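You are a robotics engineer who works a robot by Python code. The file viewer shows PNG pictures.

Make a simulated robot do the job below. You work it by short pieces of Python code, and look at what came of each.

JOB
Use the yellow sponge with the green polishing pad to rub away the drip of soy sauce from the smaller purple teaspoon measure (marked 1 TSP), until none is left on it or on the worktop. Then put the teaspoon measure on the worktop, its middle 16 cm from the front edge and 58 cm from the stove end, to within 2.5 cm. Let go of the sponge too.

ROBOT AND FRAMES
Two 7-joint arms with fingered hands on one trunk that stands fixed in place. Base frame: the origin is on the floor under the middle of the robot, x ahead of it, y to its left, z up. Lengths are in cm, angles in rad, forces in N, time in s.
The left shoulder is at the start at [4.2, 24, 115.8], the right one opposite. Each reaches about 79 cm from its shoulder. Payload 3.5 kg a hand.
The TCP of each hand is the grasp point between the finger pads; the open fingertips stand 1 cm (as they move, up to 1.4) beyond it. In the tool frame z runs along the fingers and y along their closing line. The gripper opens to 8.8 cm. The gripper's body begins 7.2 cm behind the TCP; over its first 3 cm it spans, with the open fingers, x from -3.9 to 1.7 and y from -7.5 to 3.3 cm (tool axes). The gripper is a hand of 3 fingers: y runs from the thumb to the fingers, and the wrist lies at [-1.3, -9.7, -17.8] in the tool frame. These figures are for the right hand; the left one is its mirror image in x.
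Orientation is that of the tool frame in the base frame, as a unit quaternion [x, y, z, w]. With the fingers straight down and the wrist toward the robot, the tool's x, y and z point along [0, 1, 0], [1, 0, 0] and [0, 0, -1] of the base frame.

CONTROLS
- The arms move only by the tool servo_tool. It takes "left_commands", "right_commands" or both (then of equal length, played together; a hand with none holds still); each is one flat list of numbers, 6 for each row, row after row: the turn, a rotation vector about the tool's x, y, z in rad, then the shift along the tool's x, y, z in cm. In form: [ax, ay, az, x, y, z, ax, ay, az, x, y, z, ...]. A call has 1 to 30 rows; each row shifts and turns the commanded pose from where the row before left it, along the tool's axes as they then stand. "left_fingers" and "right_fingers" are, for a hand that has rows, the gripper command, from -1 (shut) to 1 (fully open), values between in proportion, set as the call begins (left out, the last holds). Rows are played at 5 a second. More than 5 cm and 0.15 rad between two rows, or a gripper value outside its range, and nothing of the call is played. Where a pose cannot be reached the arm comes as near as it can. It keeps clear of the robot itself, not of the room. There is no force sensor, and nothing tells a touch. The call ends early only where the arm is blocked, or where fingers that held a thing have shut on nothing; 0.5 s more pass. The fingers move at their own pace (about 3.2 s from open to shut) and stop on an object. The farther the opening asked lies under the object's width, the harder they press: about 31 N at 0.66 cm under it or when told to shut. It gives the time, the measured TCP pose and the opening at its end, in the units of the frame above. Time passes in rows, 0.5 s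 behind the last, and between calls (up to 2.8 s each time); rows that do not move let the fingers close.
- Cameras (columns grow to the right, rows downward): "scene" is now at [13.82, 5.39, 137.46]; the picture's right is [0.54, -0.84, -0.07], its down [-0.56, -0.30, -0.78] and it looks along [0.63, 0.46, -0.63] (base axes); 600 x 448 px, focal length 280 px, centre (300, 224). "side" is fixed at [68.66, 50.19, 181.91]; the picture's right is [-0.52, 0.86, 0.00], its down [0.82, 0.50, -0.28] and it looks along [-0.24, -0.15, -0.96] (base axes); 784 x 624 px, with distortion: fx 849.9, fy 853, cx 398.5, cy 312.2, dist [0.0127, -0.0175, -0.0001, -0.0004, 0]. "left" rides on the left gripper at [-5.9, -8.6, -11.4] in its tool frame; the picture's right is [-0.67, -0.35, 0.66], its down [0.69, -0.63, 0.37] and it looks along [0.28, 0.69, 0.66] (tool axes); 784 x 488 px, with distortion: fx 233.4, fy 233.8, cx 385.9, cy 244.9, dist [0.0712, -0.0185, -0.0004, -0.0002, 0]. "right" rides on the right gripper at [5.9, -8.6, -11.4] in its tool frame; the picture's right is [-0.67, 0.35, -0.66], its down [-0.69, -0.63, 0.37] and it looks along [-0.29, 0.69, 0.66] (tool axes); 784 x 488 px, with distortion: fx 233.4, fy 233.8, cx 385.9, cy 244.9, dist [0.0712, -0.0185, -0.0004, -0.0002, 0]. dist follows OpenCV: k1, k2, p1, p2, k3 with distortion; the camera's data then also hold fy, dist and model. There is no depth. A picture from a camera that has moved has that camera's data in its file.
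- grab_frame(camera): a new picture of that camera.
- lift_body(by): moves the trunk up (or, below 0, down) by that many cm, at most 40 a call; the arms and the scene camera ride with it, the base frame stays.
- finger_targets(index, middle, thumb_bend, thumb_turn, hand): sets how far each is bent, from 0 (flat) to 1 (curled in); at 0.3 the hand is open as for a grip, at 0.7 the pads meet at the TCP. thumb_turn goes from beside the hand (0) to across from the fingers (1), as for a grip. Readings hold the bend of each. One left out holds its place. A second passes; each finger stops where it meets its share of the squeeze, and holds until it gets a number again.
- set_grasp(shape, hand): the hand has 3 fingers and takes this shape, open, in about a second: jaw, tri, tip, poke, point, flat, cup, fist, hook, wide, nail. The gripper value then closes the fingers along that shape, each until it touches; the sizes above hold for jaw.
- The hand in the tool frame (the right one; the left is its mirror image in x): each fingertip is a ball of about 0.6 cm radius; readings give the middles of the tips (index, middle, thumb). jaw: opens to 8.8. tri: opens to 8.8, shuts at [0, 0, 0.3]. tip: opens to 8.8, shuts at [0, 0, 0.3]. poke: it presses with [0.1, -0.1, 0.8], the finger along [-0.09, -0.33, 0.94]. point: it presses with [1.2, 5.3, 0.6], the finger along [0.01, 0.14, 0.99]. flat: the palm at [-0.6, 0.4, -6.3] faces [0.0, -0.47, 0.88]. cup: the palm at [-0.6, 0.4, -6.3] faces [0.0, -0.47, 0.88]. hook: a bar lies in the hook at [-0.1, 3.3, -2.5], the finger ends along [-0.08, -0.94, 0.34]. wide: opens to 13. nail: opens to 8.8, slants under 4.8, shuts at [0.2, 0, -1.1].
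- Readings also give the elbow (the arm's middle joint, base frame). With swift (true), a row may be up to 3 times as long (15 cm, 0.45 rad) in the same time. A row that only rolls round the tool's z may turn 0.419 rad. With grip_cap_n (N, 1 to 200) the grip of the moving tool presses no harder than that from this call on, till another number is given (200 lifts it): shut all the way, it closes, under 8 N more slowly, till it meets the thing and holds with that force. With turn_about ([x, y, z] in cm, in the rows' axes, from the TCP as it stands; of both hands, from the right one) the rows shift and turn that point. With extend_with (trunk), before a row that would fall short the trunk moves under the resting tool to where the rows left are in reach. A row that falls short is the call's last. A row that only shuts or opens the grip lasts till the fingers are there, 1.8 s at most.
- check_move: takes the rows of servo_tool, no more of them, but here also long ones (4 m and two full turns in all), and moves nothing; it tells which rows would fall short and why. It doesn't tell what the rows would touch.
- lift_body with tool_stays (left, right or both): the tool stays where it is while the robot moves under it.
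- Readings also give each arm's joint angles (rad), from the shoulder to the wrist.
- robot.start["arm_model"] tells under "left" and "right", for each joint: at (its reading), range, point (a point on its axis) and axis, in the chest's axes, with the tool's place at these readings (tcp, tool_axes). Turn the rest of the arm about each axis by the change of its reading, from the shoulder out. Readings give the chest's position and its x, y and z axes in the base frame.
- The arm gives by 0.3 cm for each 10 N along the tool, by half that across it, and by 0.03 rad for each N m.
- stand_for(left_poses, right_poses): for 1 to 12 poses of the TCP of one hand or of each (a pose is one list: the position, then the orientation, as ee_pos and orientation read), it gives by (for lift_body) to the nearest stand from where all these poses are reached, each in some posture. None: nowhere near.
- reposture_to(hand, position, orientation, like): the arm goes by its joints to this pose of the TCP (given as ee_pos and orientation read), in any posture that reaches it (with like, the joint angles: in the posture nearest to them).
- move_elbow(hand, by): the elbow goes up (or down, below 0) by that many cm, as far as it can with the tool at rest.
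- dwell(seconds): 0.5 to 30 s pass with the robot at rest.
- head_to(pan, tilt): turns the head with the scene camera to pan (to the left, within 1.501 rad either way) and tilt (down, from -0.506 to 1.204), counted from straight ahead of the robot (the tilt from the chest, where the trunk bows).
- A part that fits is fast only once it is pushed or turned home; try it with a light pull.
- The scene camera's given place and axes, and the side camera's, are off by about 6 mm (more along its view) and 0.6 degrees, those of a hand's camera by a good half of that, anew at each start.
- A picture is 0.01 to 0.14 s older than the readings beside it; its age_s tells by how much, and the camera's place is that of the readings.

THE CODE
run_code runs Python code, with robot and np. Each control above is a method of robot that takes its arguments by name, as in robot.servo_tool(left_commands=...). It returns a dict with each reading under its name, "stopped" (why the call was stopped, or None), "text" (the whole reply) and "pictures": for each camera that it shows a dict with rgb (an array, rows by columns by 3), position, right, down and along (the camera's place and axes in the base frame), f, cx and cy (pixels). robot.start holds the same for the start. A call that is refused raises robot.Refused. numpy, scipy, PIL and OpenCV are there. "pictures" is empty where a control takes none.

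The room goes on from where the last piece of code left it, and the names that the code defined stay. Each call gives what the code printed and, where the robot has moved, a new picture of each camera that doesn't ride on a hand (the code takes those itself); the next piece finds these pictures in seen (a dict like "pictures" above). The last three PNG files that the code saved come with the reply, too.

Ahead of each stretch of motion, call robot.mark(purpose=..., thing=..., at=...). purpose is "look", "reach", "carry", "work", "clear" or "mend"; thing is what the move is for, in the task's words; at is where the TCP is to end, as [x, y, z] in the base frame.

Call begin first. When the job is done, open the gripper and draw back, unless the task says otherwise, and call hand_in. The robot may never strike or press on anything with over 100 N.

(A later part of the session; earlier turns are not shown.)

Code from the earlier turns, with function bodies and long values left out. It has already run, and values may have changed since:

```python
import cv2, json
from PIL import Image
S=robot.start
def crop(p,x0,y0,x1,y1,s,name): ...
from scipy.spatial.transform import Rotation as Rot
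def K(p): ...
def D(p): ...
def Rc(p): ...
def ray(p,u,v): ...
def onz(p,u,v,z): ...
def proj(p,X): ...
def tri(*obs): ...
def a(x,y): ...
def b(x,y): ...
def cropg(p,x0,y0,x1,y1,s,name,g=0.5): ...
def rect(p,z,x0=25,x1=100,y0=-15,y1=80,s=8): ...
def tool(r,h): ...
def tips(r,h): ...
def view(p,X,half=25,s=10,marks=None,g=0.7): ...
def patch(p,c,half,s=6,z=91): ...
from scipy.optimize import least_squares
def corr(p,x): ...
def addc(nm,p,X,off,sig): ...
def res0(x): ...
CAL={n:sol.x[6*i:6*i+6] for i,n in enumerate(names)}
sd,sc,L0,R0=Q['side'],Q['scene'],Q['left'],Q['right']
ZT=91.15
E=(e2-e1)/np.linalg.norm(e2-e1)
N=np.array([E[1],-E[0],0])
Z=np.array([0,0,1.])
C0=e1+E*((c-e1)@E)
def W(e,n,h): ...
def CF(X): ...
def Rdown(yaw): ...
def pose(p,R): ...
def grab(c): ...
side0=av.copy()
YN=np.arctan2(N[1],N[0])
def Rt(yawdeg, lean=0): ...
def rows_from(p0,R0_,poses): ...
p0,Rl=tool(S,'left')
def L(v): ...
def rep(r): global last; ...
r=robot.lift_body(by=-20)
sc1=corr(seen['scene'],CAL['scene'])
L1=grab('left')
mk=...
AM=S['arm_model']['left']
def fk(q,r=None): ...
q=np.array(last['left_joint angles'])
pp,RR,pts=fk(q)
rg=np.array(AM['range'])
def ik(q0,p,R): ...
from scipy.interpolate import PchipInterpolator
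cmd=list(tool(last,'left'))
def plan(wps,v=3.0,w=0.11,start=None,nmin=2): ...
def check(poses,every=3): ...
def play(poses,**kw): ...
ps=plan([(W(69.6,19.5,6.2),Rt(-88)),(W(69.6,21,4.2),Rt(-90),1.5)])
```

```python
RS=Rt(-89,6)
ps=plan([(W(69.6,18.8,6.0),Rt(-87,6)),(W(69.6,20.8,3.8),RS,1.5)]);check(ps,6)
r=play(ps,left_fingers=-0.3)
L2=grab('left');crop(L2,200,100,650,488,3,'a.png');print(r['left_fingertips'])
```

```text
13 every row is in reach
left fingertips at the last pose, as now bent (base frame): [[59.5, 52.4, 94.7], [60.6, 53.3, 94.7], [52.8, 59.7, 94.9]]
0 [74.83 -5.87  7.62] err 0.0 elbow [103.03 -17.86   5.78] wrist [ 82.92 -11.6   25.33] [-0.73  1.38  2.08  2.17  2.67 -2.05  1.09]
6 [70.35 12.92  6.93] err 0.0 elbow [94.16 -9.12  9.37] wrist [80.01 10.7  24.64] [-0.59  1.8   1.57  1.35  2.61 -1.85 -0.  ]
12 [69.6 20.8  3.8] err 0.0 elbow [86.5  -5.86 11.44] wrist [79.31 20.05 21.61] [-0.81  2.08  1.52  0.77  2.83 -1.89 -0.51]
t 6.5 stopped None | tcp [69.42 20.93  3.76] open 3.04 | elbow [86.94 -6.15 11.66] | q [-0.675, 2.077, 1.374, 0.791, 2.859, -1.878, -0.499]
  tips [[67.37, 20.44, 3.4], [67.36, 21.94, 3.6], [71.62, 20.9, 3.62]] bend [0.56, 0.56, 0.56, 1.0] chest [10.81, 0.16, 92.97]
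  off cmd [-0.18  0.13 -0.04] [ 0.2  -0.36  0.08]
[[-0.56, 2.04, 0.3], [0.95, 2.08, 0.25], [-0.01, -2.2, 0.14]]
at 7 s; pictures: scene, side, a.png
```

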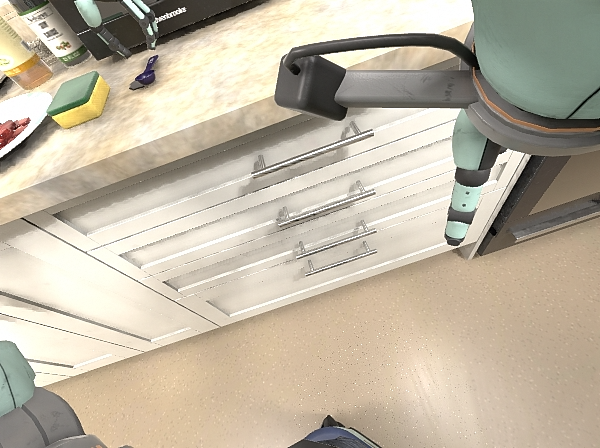

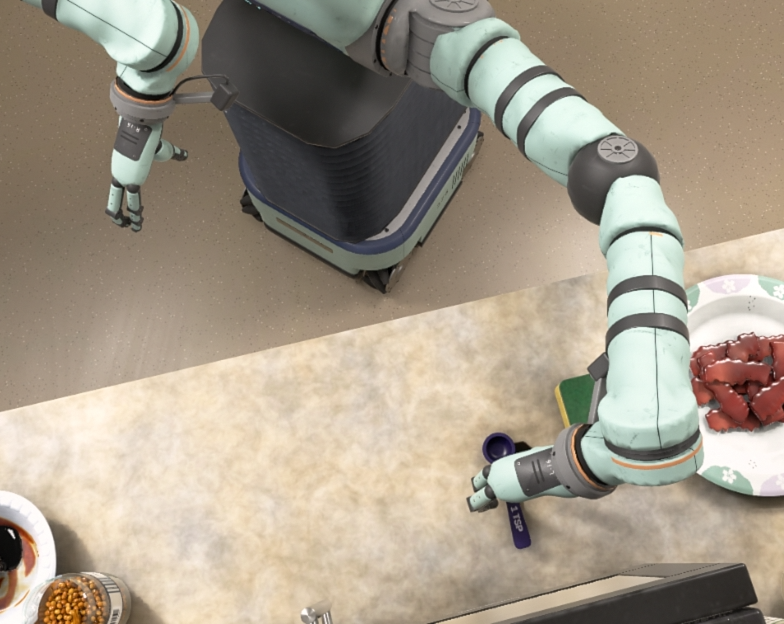

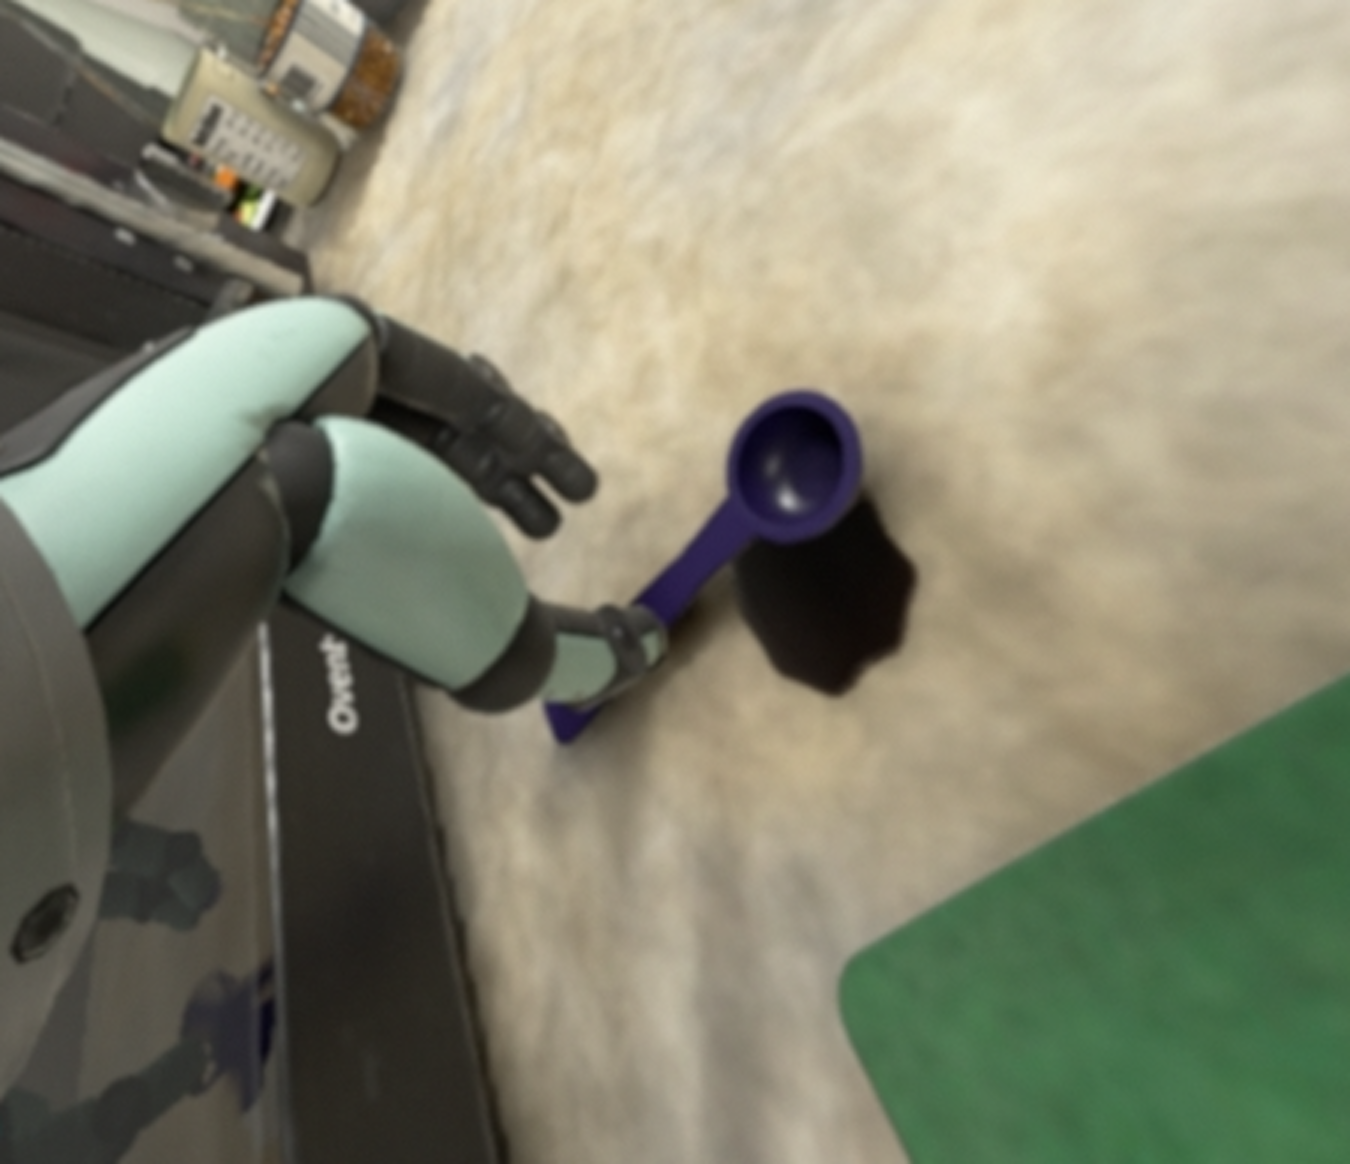

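```python
r2=r;raw={'sc2':seen['scene'],'sd2':seen['side'],'L2':robot.grab_frame(camera='left')['pictures']['left']}
sc2=corr(raw['sc2'],CAL['scene']);sd2=corr(raw['sd2'],CAL['side'])
t2=tips(r2,'left');mk2=np.vstack([mk,t2,[W(72.6,16.18,0),W(72.48,19.9,0),W(69.1,19.94,1.05),W(70.15,19.92,1.05)]])
Image.fromarray(np.hstack([view(sc2,W(70,20,2),30,12,mk2),view(sd2,t2[0],30,12,mk2)])).save('a.png')
Image.fromarray(view(L2,W(70,19.5,1),90,7,mk2)).save('b.png')
Image.fromarray(cropg(L2,220,390,320,488,10,None,0.45)).save('c.png')
def match(p,es,ns,half=4,thr=.75,m=8):
    out=[]
    for e in es:
        for n in ns:
            c=W(e,n,0);u,v=proj(sd,c)[0];uu,vv=proj(p,c)[0]
            if not(35<u<750 and v<585 and 10<uu<p['rgb'].shape[1]-10 and 10<vv<p['rgb'].shape[0]-10):continue
            if 68-half<e<74+half and 14.7-half<n<26.6+half: continue
            if e>77-half and 11-half<n<22+half: continue
            T=patch(sd,c,half,z=ZT)[m:-m,m:-m]
            rr=cv2.matchTemplate(patch(p,c,half,z=ZT),T,cv2.TM_CCOEFF_NORMED)
            _,mx,_,(i,j)=cv2.minMaxLoc(rr)
            if mx>thr and 0<i<2*m and 0<j<2*m:
                di=(rr[j,i-1]-rr[j,i+1])/(2*(rr[j,i-1]-2*rr[j,i]+rr[j,i+1]));dj=(rr[j-1,i]-rr[j+1,i])/(2*(rr[j-1,i]-2*rr[j,i]+rr[j+1,i]))
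                d=np.array([i+di-m,j+dj-m])/6
                out.append(((u,v),tuple(proj(p,c+d[0]*E+d[1]*N)[0])));print(e,n,round(mx,2),d,end=' ; ')
    print();return out
mL2=match(L2,range(48,82,4),range(4,30,4));msc2=match(sc2,range(44,82,4),range(4,28,4))
```

```text
48 4 0.96 [0.04 0.25] ; 48 8 0.98 [0.07 0.24] ; 48 12 0.98 [0.09 0.21] ; 48 16 0.98 [0.08 0.22] ; 48 20 0.97 [0.07 0.21] ; 52 4 0.95 [0.09 0.29] ; 52 8 0.98 [0.11 0.21] ; 52 12 0.97 [0.09 0.22] ; 52 16 0.98 [0.09 0.21] ; 52 20 0.97 [0.07 0.22] ; 56 4 0.84 [0.12 0.3 ] ; 56 8 0.98 [0.09 0.23] ; 56 12 0.98 [0.1  0.21] ; 56 16 0.98 [0.1  0.22] ; 60 8 0.98 [0.11 0.21] ; 60 12 0.98 [0.12 0.2 ] ; 60 16 0.98 [0.1  0.21] ; 64 8 0.95 [0.13 0.18] ; 64 12 0.96 [0.1  0.23] ; 68 8 0.92 [0.14 0.18] ; 
44 16 0.81 [ 0.04 -0.32] ; 44 20 0.9 [ 0.06 -0.38] ; 48 16 0.86 [-0.   -0.35] ; 48 20 0.91 [ 0.02 -0.39] ; 48 24 0.89 [-0.02 -0.44] ; 52 12 0.81 [-0.04 -0.32] ; 52 16 0.86 [-0.02 -0.36] ; 52 20 0.87 [-0.03 -0.4 ] ; 52 24 0.93 [-0.02 -0.45] ; 56 4 0.87 [-0.05 -0.24] ; 56 8 0.9 [-0.06 -0.3 ] ; 56 12 0.79 [-0.07 -0.35] ; 56 16 0.85 [-0.05 -0.38] ; 56 20 0.88 [-0.05 -0.41] ; 56 24 0.91 [-0.06 -0.44] ; 60 4 0.86 [-0.1  -0.25] ; 60 8 0.85 [-0.1 -0.3] ; 60 12 0.81 [-0.11 -0.36] ; 60 16 0.85 [-0.11 -0.41] ; 60 20 0.84 [-0.11 -0.39] ; 60 24 0.89 [-0.11 -0.47] ; 64 4 0.79 [-0.13 -0.27] ; 64 8 0.78 [-0.14 -0.33] ; 64 12 0.82 [-0.16 -0.36] ; 64 16 0.87 [-0.18 -0.43] ; 64 20 0.89 [-0.19 -0.46] ; 64 24 0.96 [-0.17 -0.52] ; 68 4 0.89 [-0.21 -0.27] ; 68 8 0.83 [-0.19 -0.35] ; 72 4 0.89 [-0.3  -0.31] ; 72 8 0.88 [-0.23 -0.37] ; 76 4 0.92 [-0.27 -0.29] ; 80 4 0.84 [-0.37 -0.34] ;
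at 7 s; pictures: a.png, b.png, c.png
```

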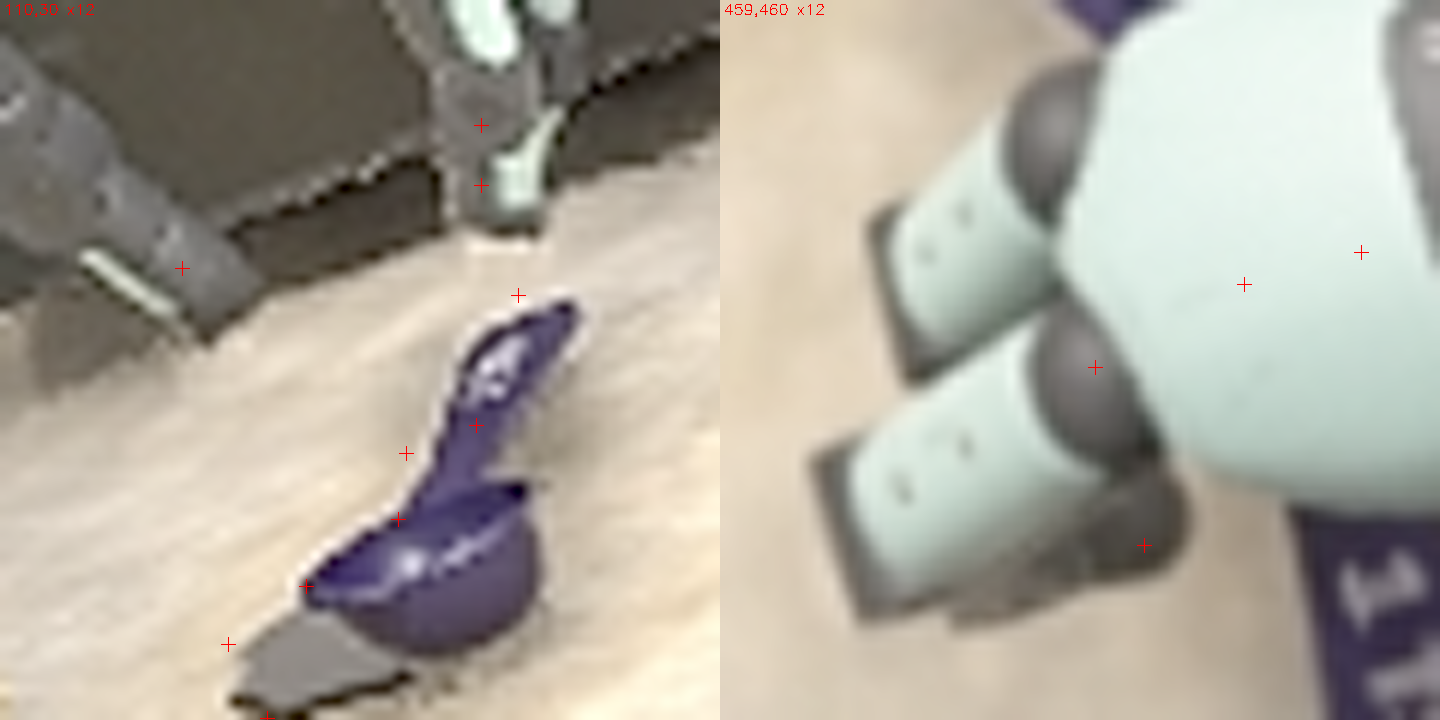

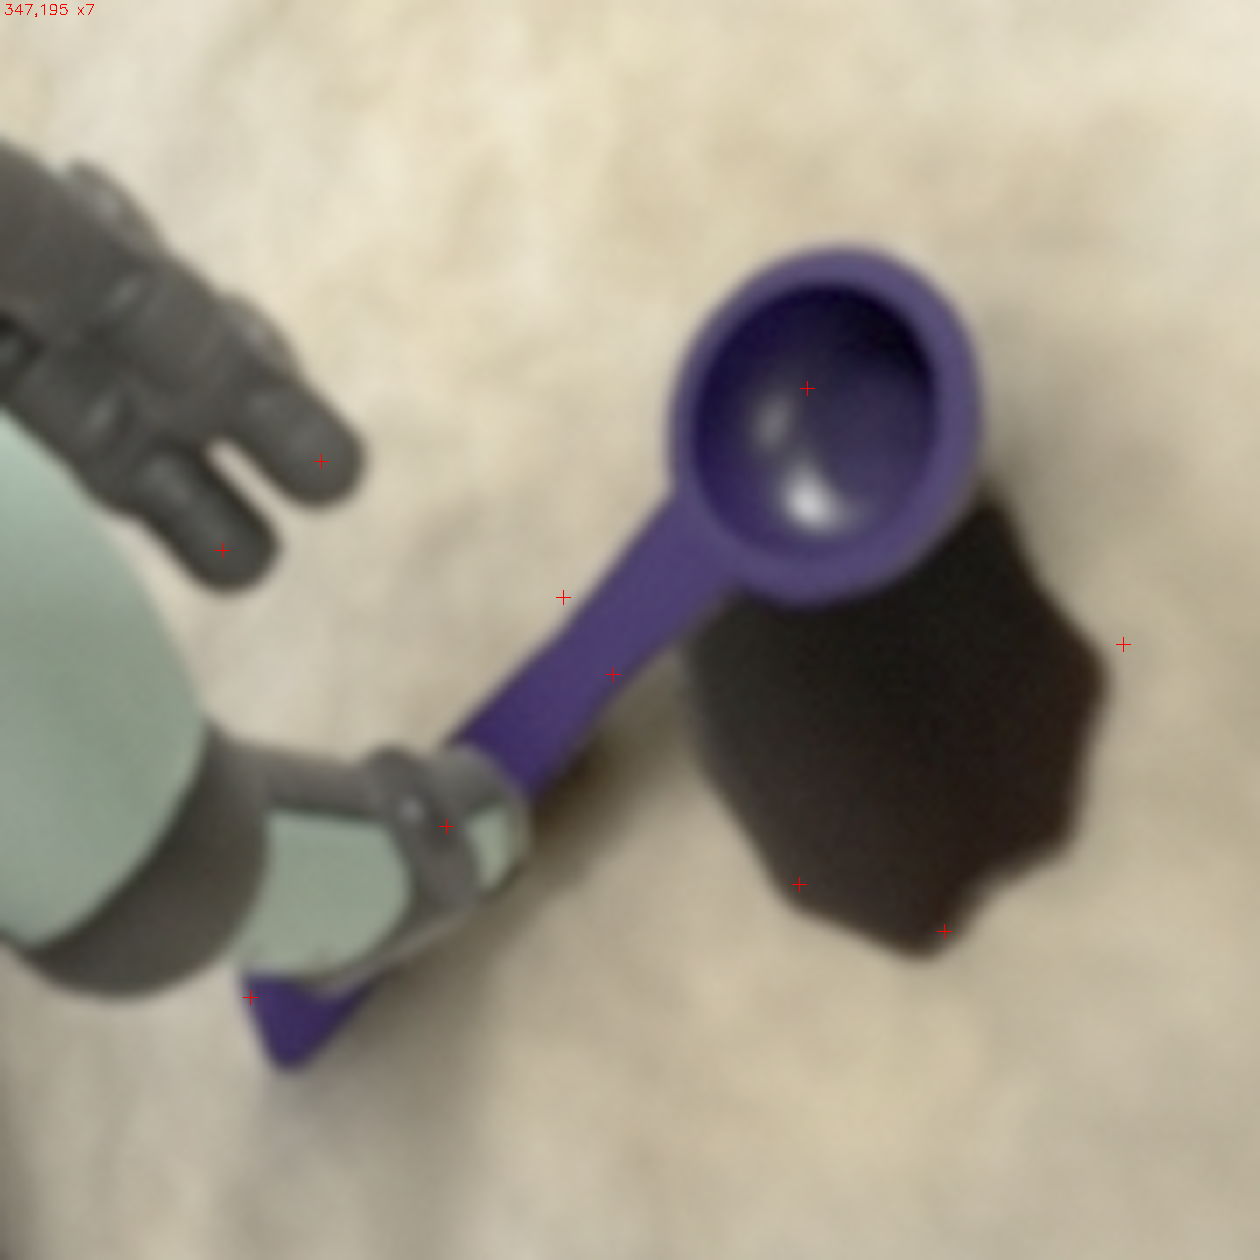

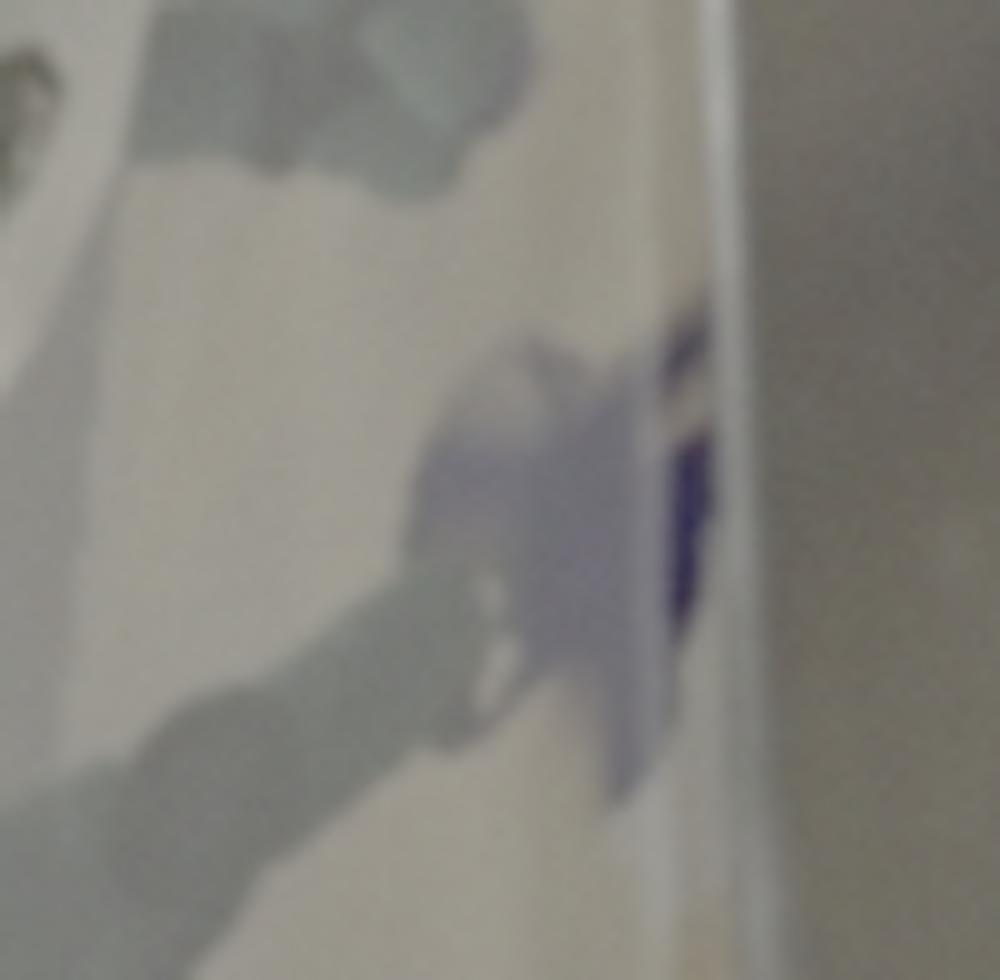

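```python
def fitshift(p,ms):
    def f(x): return np.concatenate([proj(p,onz(sd,*uv,ZT)+x[0]*E+x[1]*N+x[2]*Z)[0]-uv2 for uv,uv2 in ms])
    s=least_squares(f,np.zeros(3),loss='soft_l1',f_scale=.3);return s.x,s.fun.std()
off,e_=fitshift(L2,mL2);print(off,e_)
def shifted(p,o): q=dict(p);q['position']=p['position']+o[0]*E+o[1]*N+o[2]*Z;return q
sdh=shifted(sd,off)
def l2(x,y): return (L2,347+x/7-.5,195+y/7-.5)
X,e_=tri((sdh,)+a(193,495)[1:],l2(826,423));print('bowl',CF(X),e_)
# far (stove side) top edge of the handle: where the hand camera's rays cross the side camera's outline
m=(side0[...,2]-side0[...,0]>0)
edge=[]
for v in range(468,541):
    row=side0[v,490:535,0];i=np.argmax(row<140);u=490+i-1+(row[i-1]-140)/(row[i-1]-row[i]);edge.append((u,v))
for xy in[(660,515),(615,570),(572,625),(520,678),(465,732)]:
    best=min((tri((sdh,u,v),l2(*xy)) for u,v in edge),key=lambda t:t[1][0]);print('edge',CF(best[0]),best[1])
for xy in[(990,490),(1105,680),(1070,848),(925,958),(795,908),(700,750),(688,640)]: print('puddle',CF(onz(*l2(*xy),ZT+off[2])))
```

```text
[ 0.1   0.22 -0.  ] 0.3631713250779936
bowl [69.74 16.64  1.08] [0.01 0.01]
edge [69.   18.67  0.74] [0.03 0.03]
edge [69.05 19.43  0.68] [0. 0.]
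edge [69.16 20.2   0.67] [0. 0.]
edge [69.11 21.12  0.55] [0.01 0.01]
edge [69.05 22.13  0.44] [0.01 0.01]
puddle [70.77 16.12 -0.  ]
puddle [72.73 16.49 -0.  ]
puddle [73.62 17.65 -0.  ]
puddle [73.62 19.28 -0.  ]
puddle [72.61 20.07 -0.  ]
puddle [70.83 20.01 -0.  ]
puddle [69.84 19.45 -0.  ]
at 7 s; pictures: none, as the robot has not moved
```

```python
RS=Rt(-89.5,2)
robot.mark(purpose='reach',thing='smaller purple teaspoon measure',at=L(W(69.78,20.7,0.93)))
ps=plan([(W(69.78,20.7,0.93),RS)],v=0.9)
r=play(ps,left_fingers=-0.5);print(r['left_fingertips'])
L3=grab('left');sc3=corr(grab('scene'),np.zeros(6))
Image.fromarray(view(L3,W(70,19.5,1),90,6,tips(r,'left'))).save('a.png')
Image.fromarray(view(sc3,W(70,20,1),30,12,tips(r,'left'))).save('b.png')
print(fitshift(L3,match(L3,range(48,82,4),range(4,30,4))))
```

```text
t 8.0 stopped None | tcp [69.52 20.84  0.93] open 2.1 | elbow [86.46 -5.74 10.72] | q [-0.963, 2.084, 1.627, 0.764, 2.875, -1.899, -0.508]
  tips [[67.96, 20.36, 0.56], [67.83, 21.75, 0.61], [71.4, 20.8, 0.65]] bend [0.61, 0.6, 0.6, 1.0] chest [10.85, 0.18, 92.96]
  off cmd [-0.26  0.14 -0.  ] [ 0.31 -0.02 -0.12]
[[-0.5, 1.56, 0.35], [0.88, 1.7, 0.34], [-0.02, -1.88, 0.29]]
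48 4 0.79 [0.2  0.49] ; 48 8 0.99 [0.2  0.32] ; 48 12 0.98 [0.21 0.3 ] ; 48 16 0.97 [0.19 0.26] ; 48 20 0.97 [0.21 0.23] ; 52 8 0.99 [0.19 0.32] ; 52 12 0.99 [0.18 0.29] ; 52 16 0.99 [0.16 0.28] ; 52 20 0.98 [0.17 0.25] ; 56 8 0.99 [0.15 0.31] ; 56 12 0.99 [0.15 0.28] ; 56 16 0.99 [0.17 0.26] ; 60 8 0.99 [0.14 0.3 ] ; 60 12 0.98 [0.14 0.26] ; 60 16 0.98 [0.15 0.26] ; 64 8 0.92 [0.17 0.24] ; 64 12 0.83 [0.09 0.28] ; 68 8 0.87 [0.14 0.25] ; 
(array([ 0.1 ,  0.27, -0.03]), np.float64(0.46633752439075044))
at 9 s; pictures: scene, side, a.png, b.png
```

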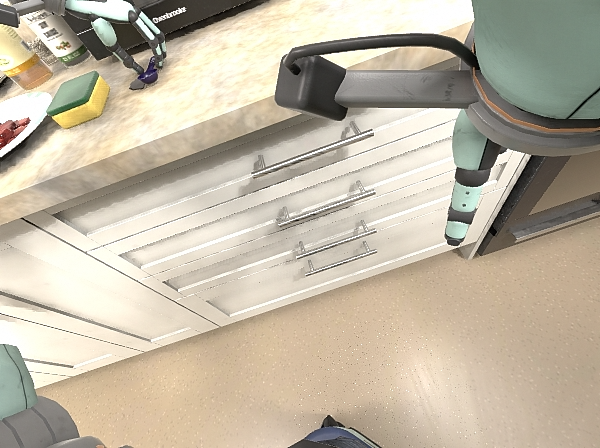

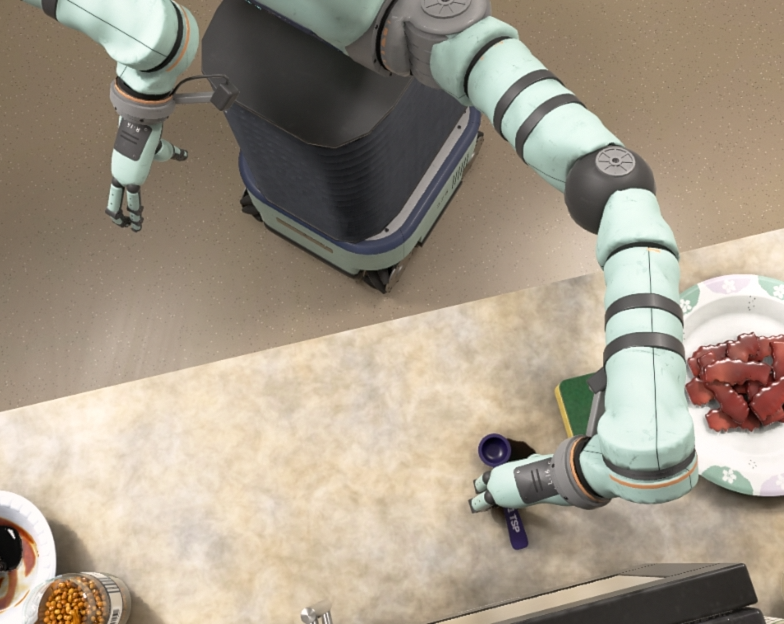

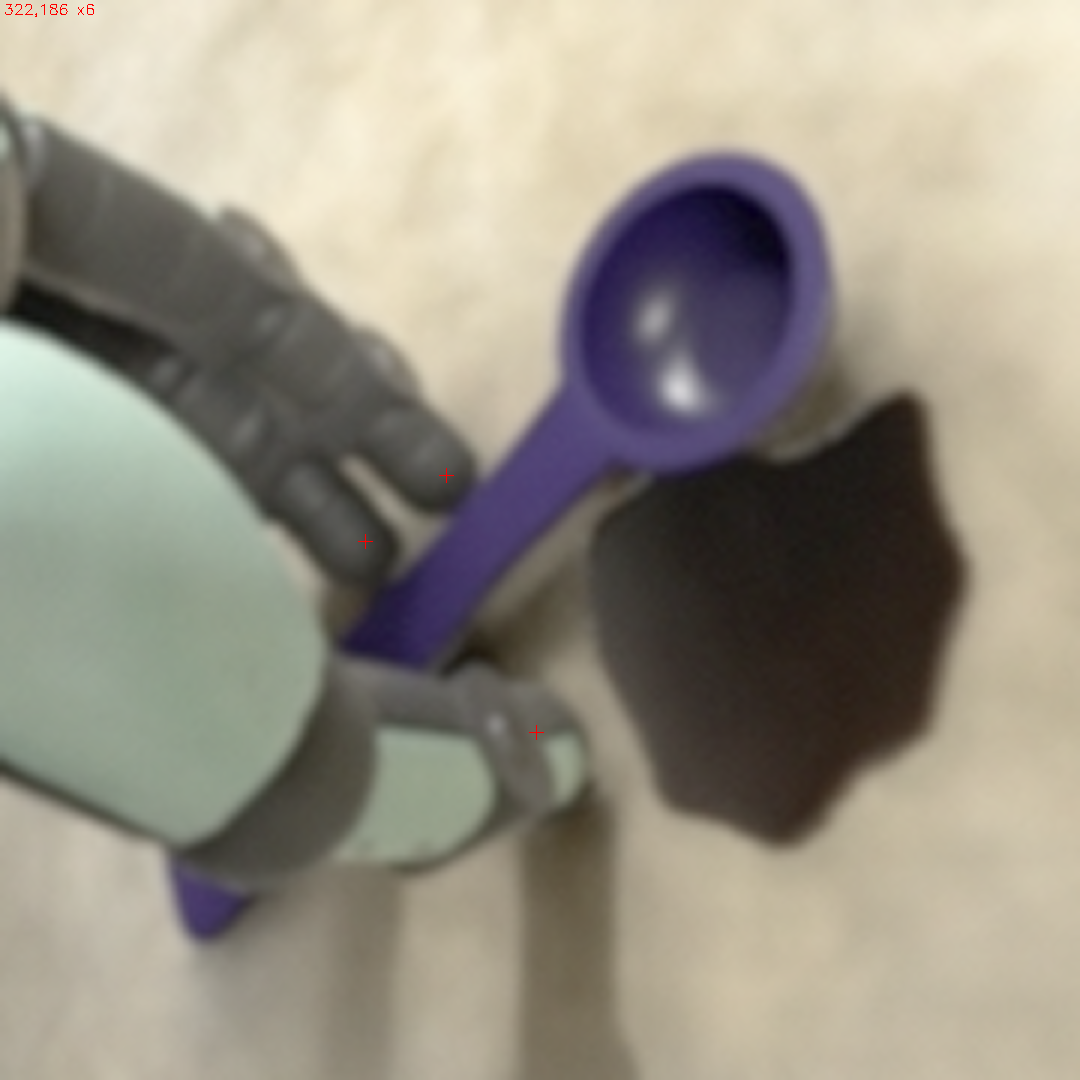

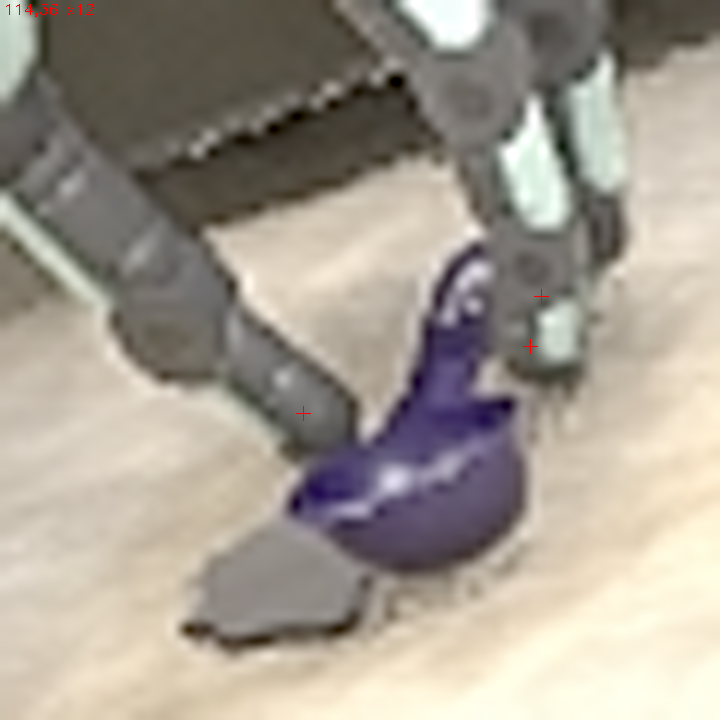

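```python
tgt=(W(69.45,20.7,0.93),RS)
r=play([tgt]*5,left_fingers=-1,grip_cap_n=8);print(r['left_fingertips'])
L4=grab('left');sc4=grab('scene')
Image.fromarray(view(L4,W(70,19.5,1),90,6,tips(r,'left'))).save('a.png')
Image.fromarray(view(sc4,W(70,20,1),30,12,tips(r,'left'))).save('b.png')
rg4=r
```

```text
t 9.9 stopped None | tcp [69.35 20.84  1.  ] open 0.98 | elbow [86.46 -5.74 10.72] | q [-0.96, 2.084, 1.625, 0.775, 2.869, -1.89, -0.503]
  tips [[68.18, 20.35, 0.68], [68.11, 21.83, 0.68], [70.49, 20.85, 0.72]] bend [0.64, 0.64, 0.67, 1.0] chest [10.82, 0.16, 92.97]
  off cmd [-0.1   0.14  0.07] [ 0.2  -0.06 -0.02]
[[-0.51, 1.17, 0.3], [0.97, 1.25, 0.35], [0.02, -1.14, 0.28]]
at 10 s; pictures: scene, side, a.png, b.png
```

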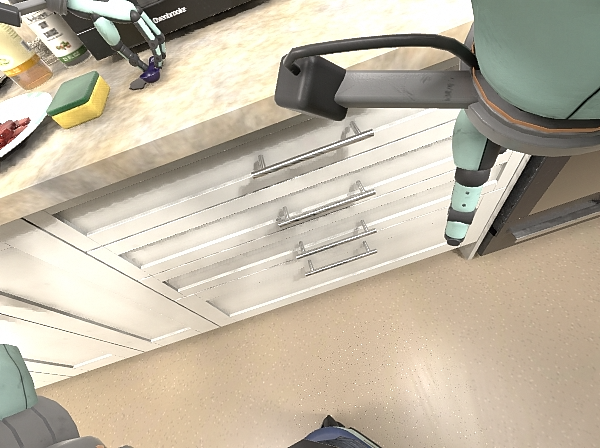

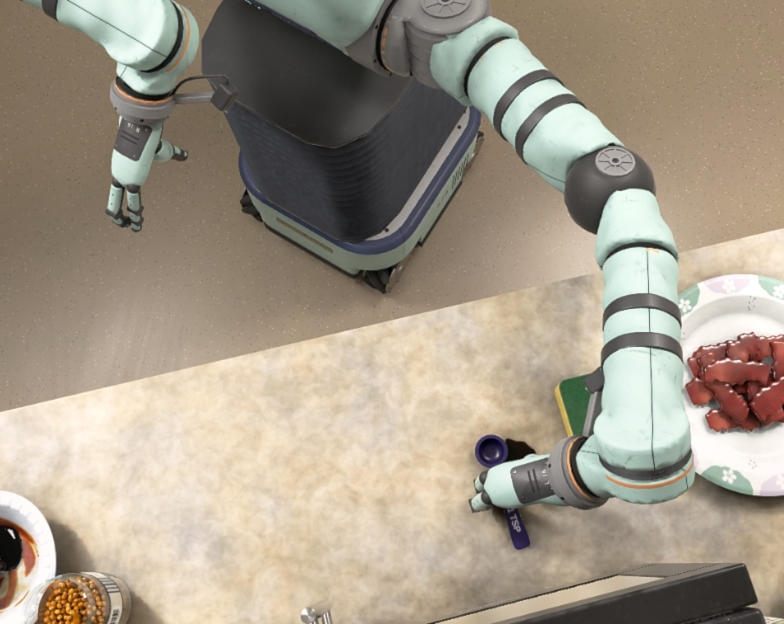

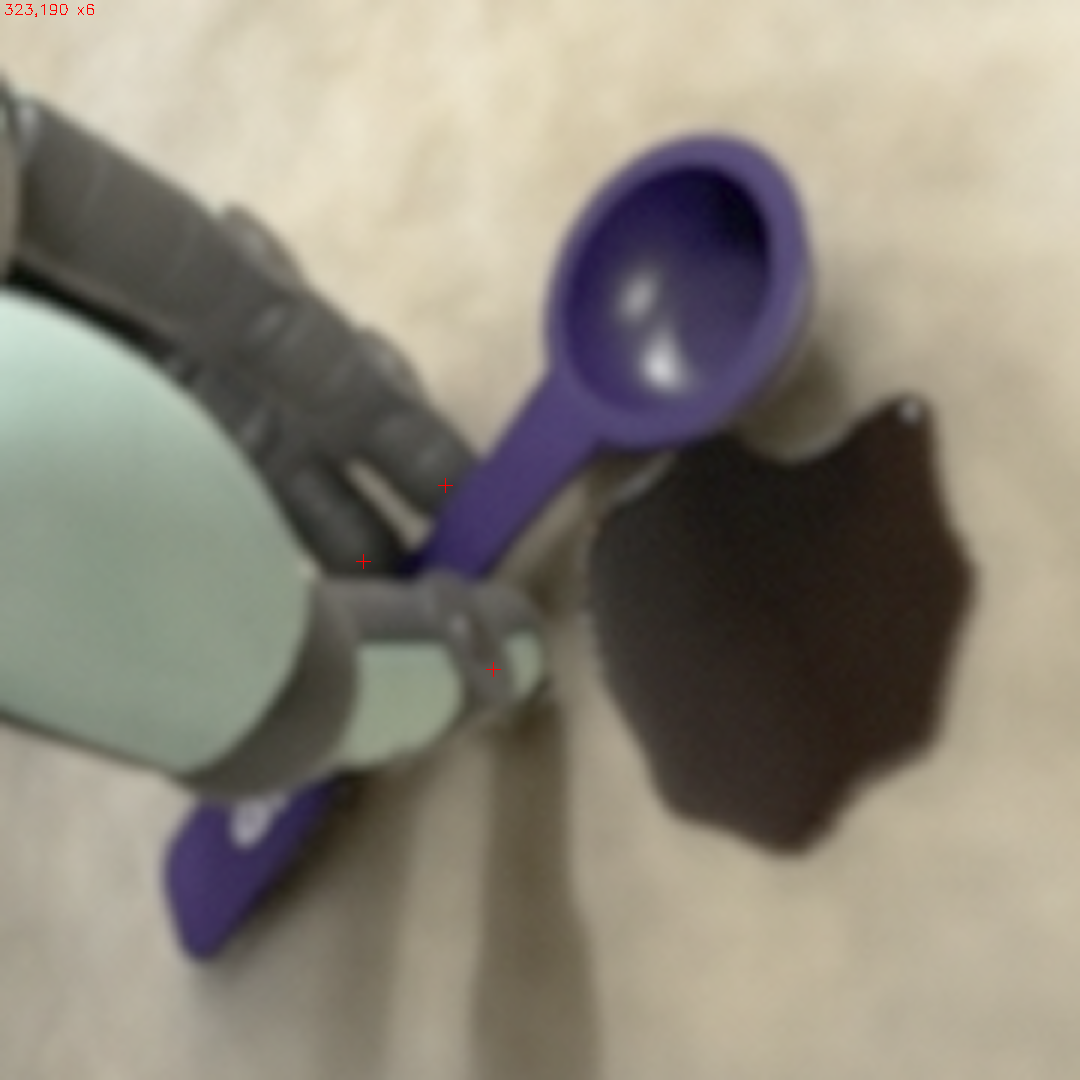

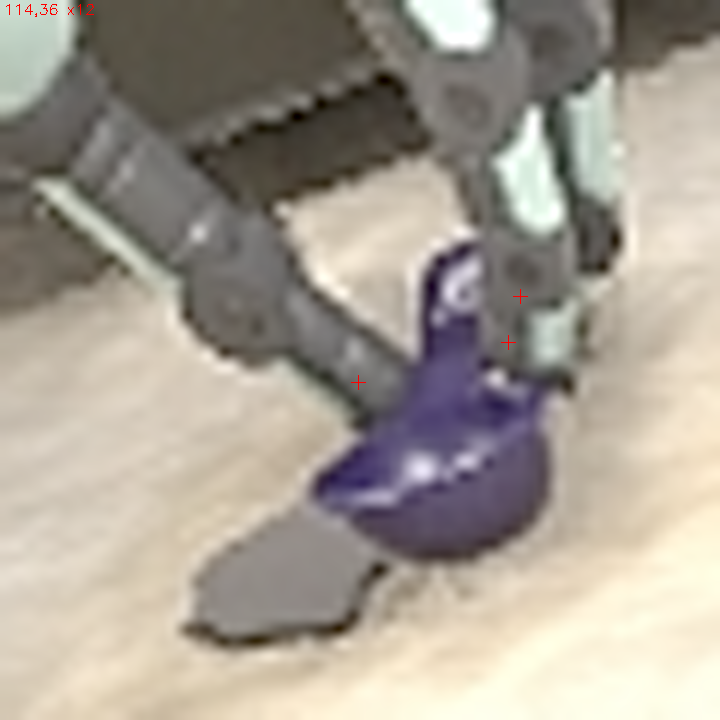

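```python
print('bottle',CF(onz(sc,305/2,390/2,ZT)),CF(onz(sc,360/2,368/2,ZT)))
robot.mark(purpose='carry',thing='smaller purple teaspoon measure',at=L(W(80.5,19.5,4.6)))
RR_=Rt(-89.5,12)
ps=plan([(W(69.45,20.7,2.6),RS,0.8),(W(70.5,20.4,5.6),Rt(-89.5,7),1.3)])
r=play(ps);print(r['left_fingertips'])
L5=grab('left');sc5=grab('scene');sd5=grab('side');r5=r
p,R=tool(r,'left')
Image.fromarray(view(L5,p-N*2-Z,130,4,tips(r,'left'))).save('a.png')
Image.fromarray(view(sc5,p-Z*2,45,10,tips(r,'left'))).save('b.png')
crop(L5,0,0,784,488,2,'c.png')
```

```text
bottle [96.72 37.78  0.  ] [88.8  42.26  0.  ]
t 11.6 stopped None | tcp [70.25 20.28  5.62] open 0.94 | elbow [86.94 -6.27 11.3 ] | q [-0.803, 2.073, 1.651, 0.773, 2.787, -1.99, -0.422]
  tips [[69.07, 19.81, 5.26], [69.01, 21.33, 5.44], [71.39, 20.32, 5.35]] bend [0.64, 0.64, 0.67, 1.0] chest [10.82, 0.16, 92.97]
  off cmd [-0.25 -0.12  0.02] [ 0.2  -0.48 -0.06]
[[-0.51, 1.17, 0.3], [1.02, 1.25, 0.29], [0.02, -1.14, 0.28]]
at 12 s; pictures: scene, side, a.png, b.png, c.png
```

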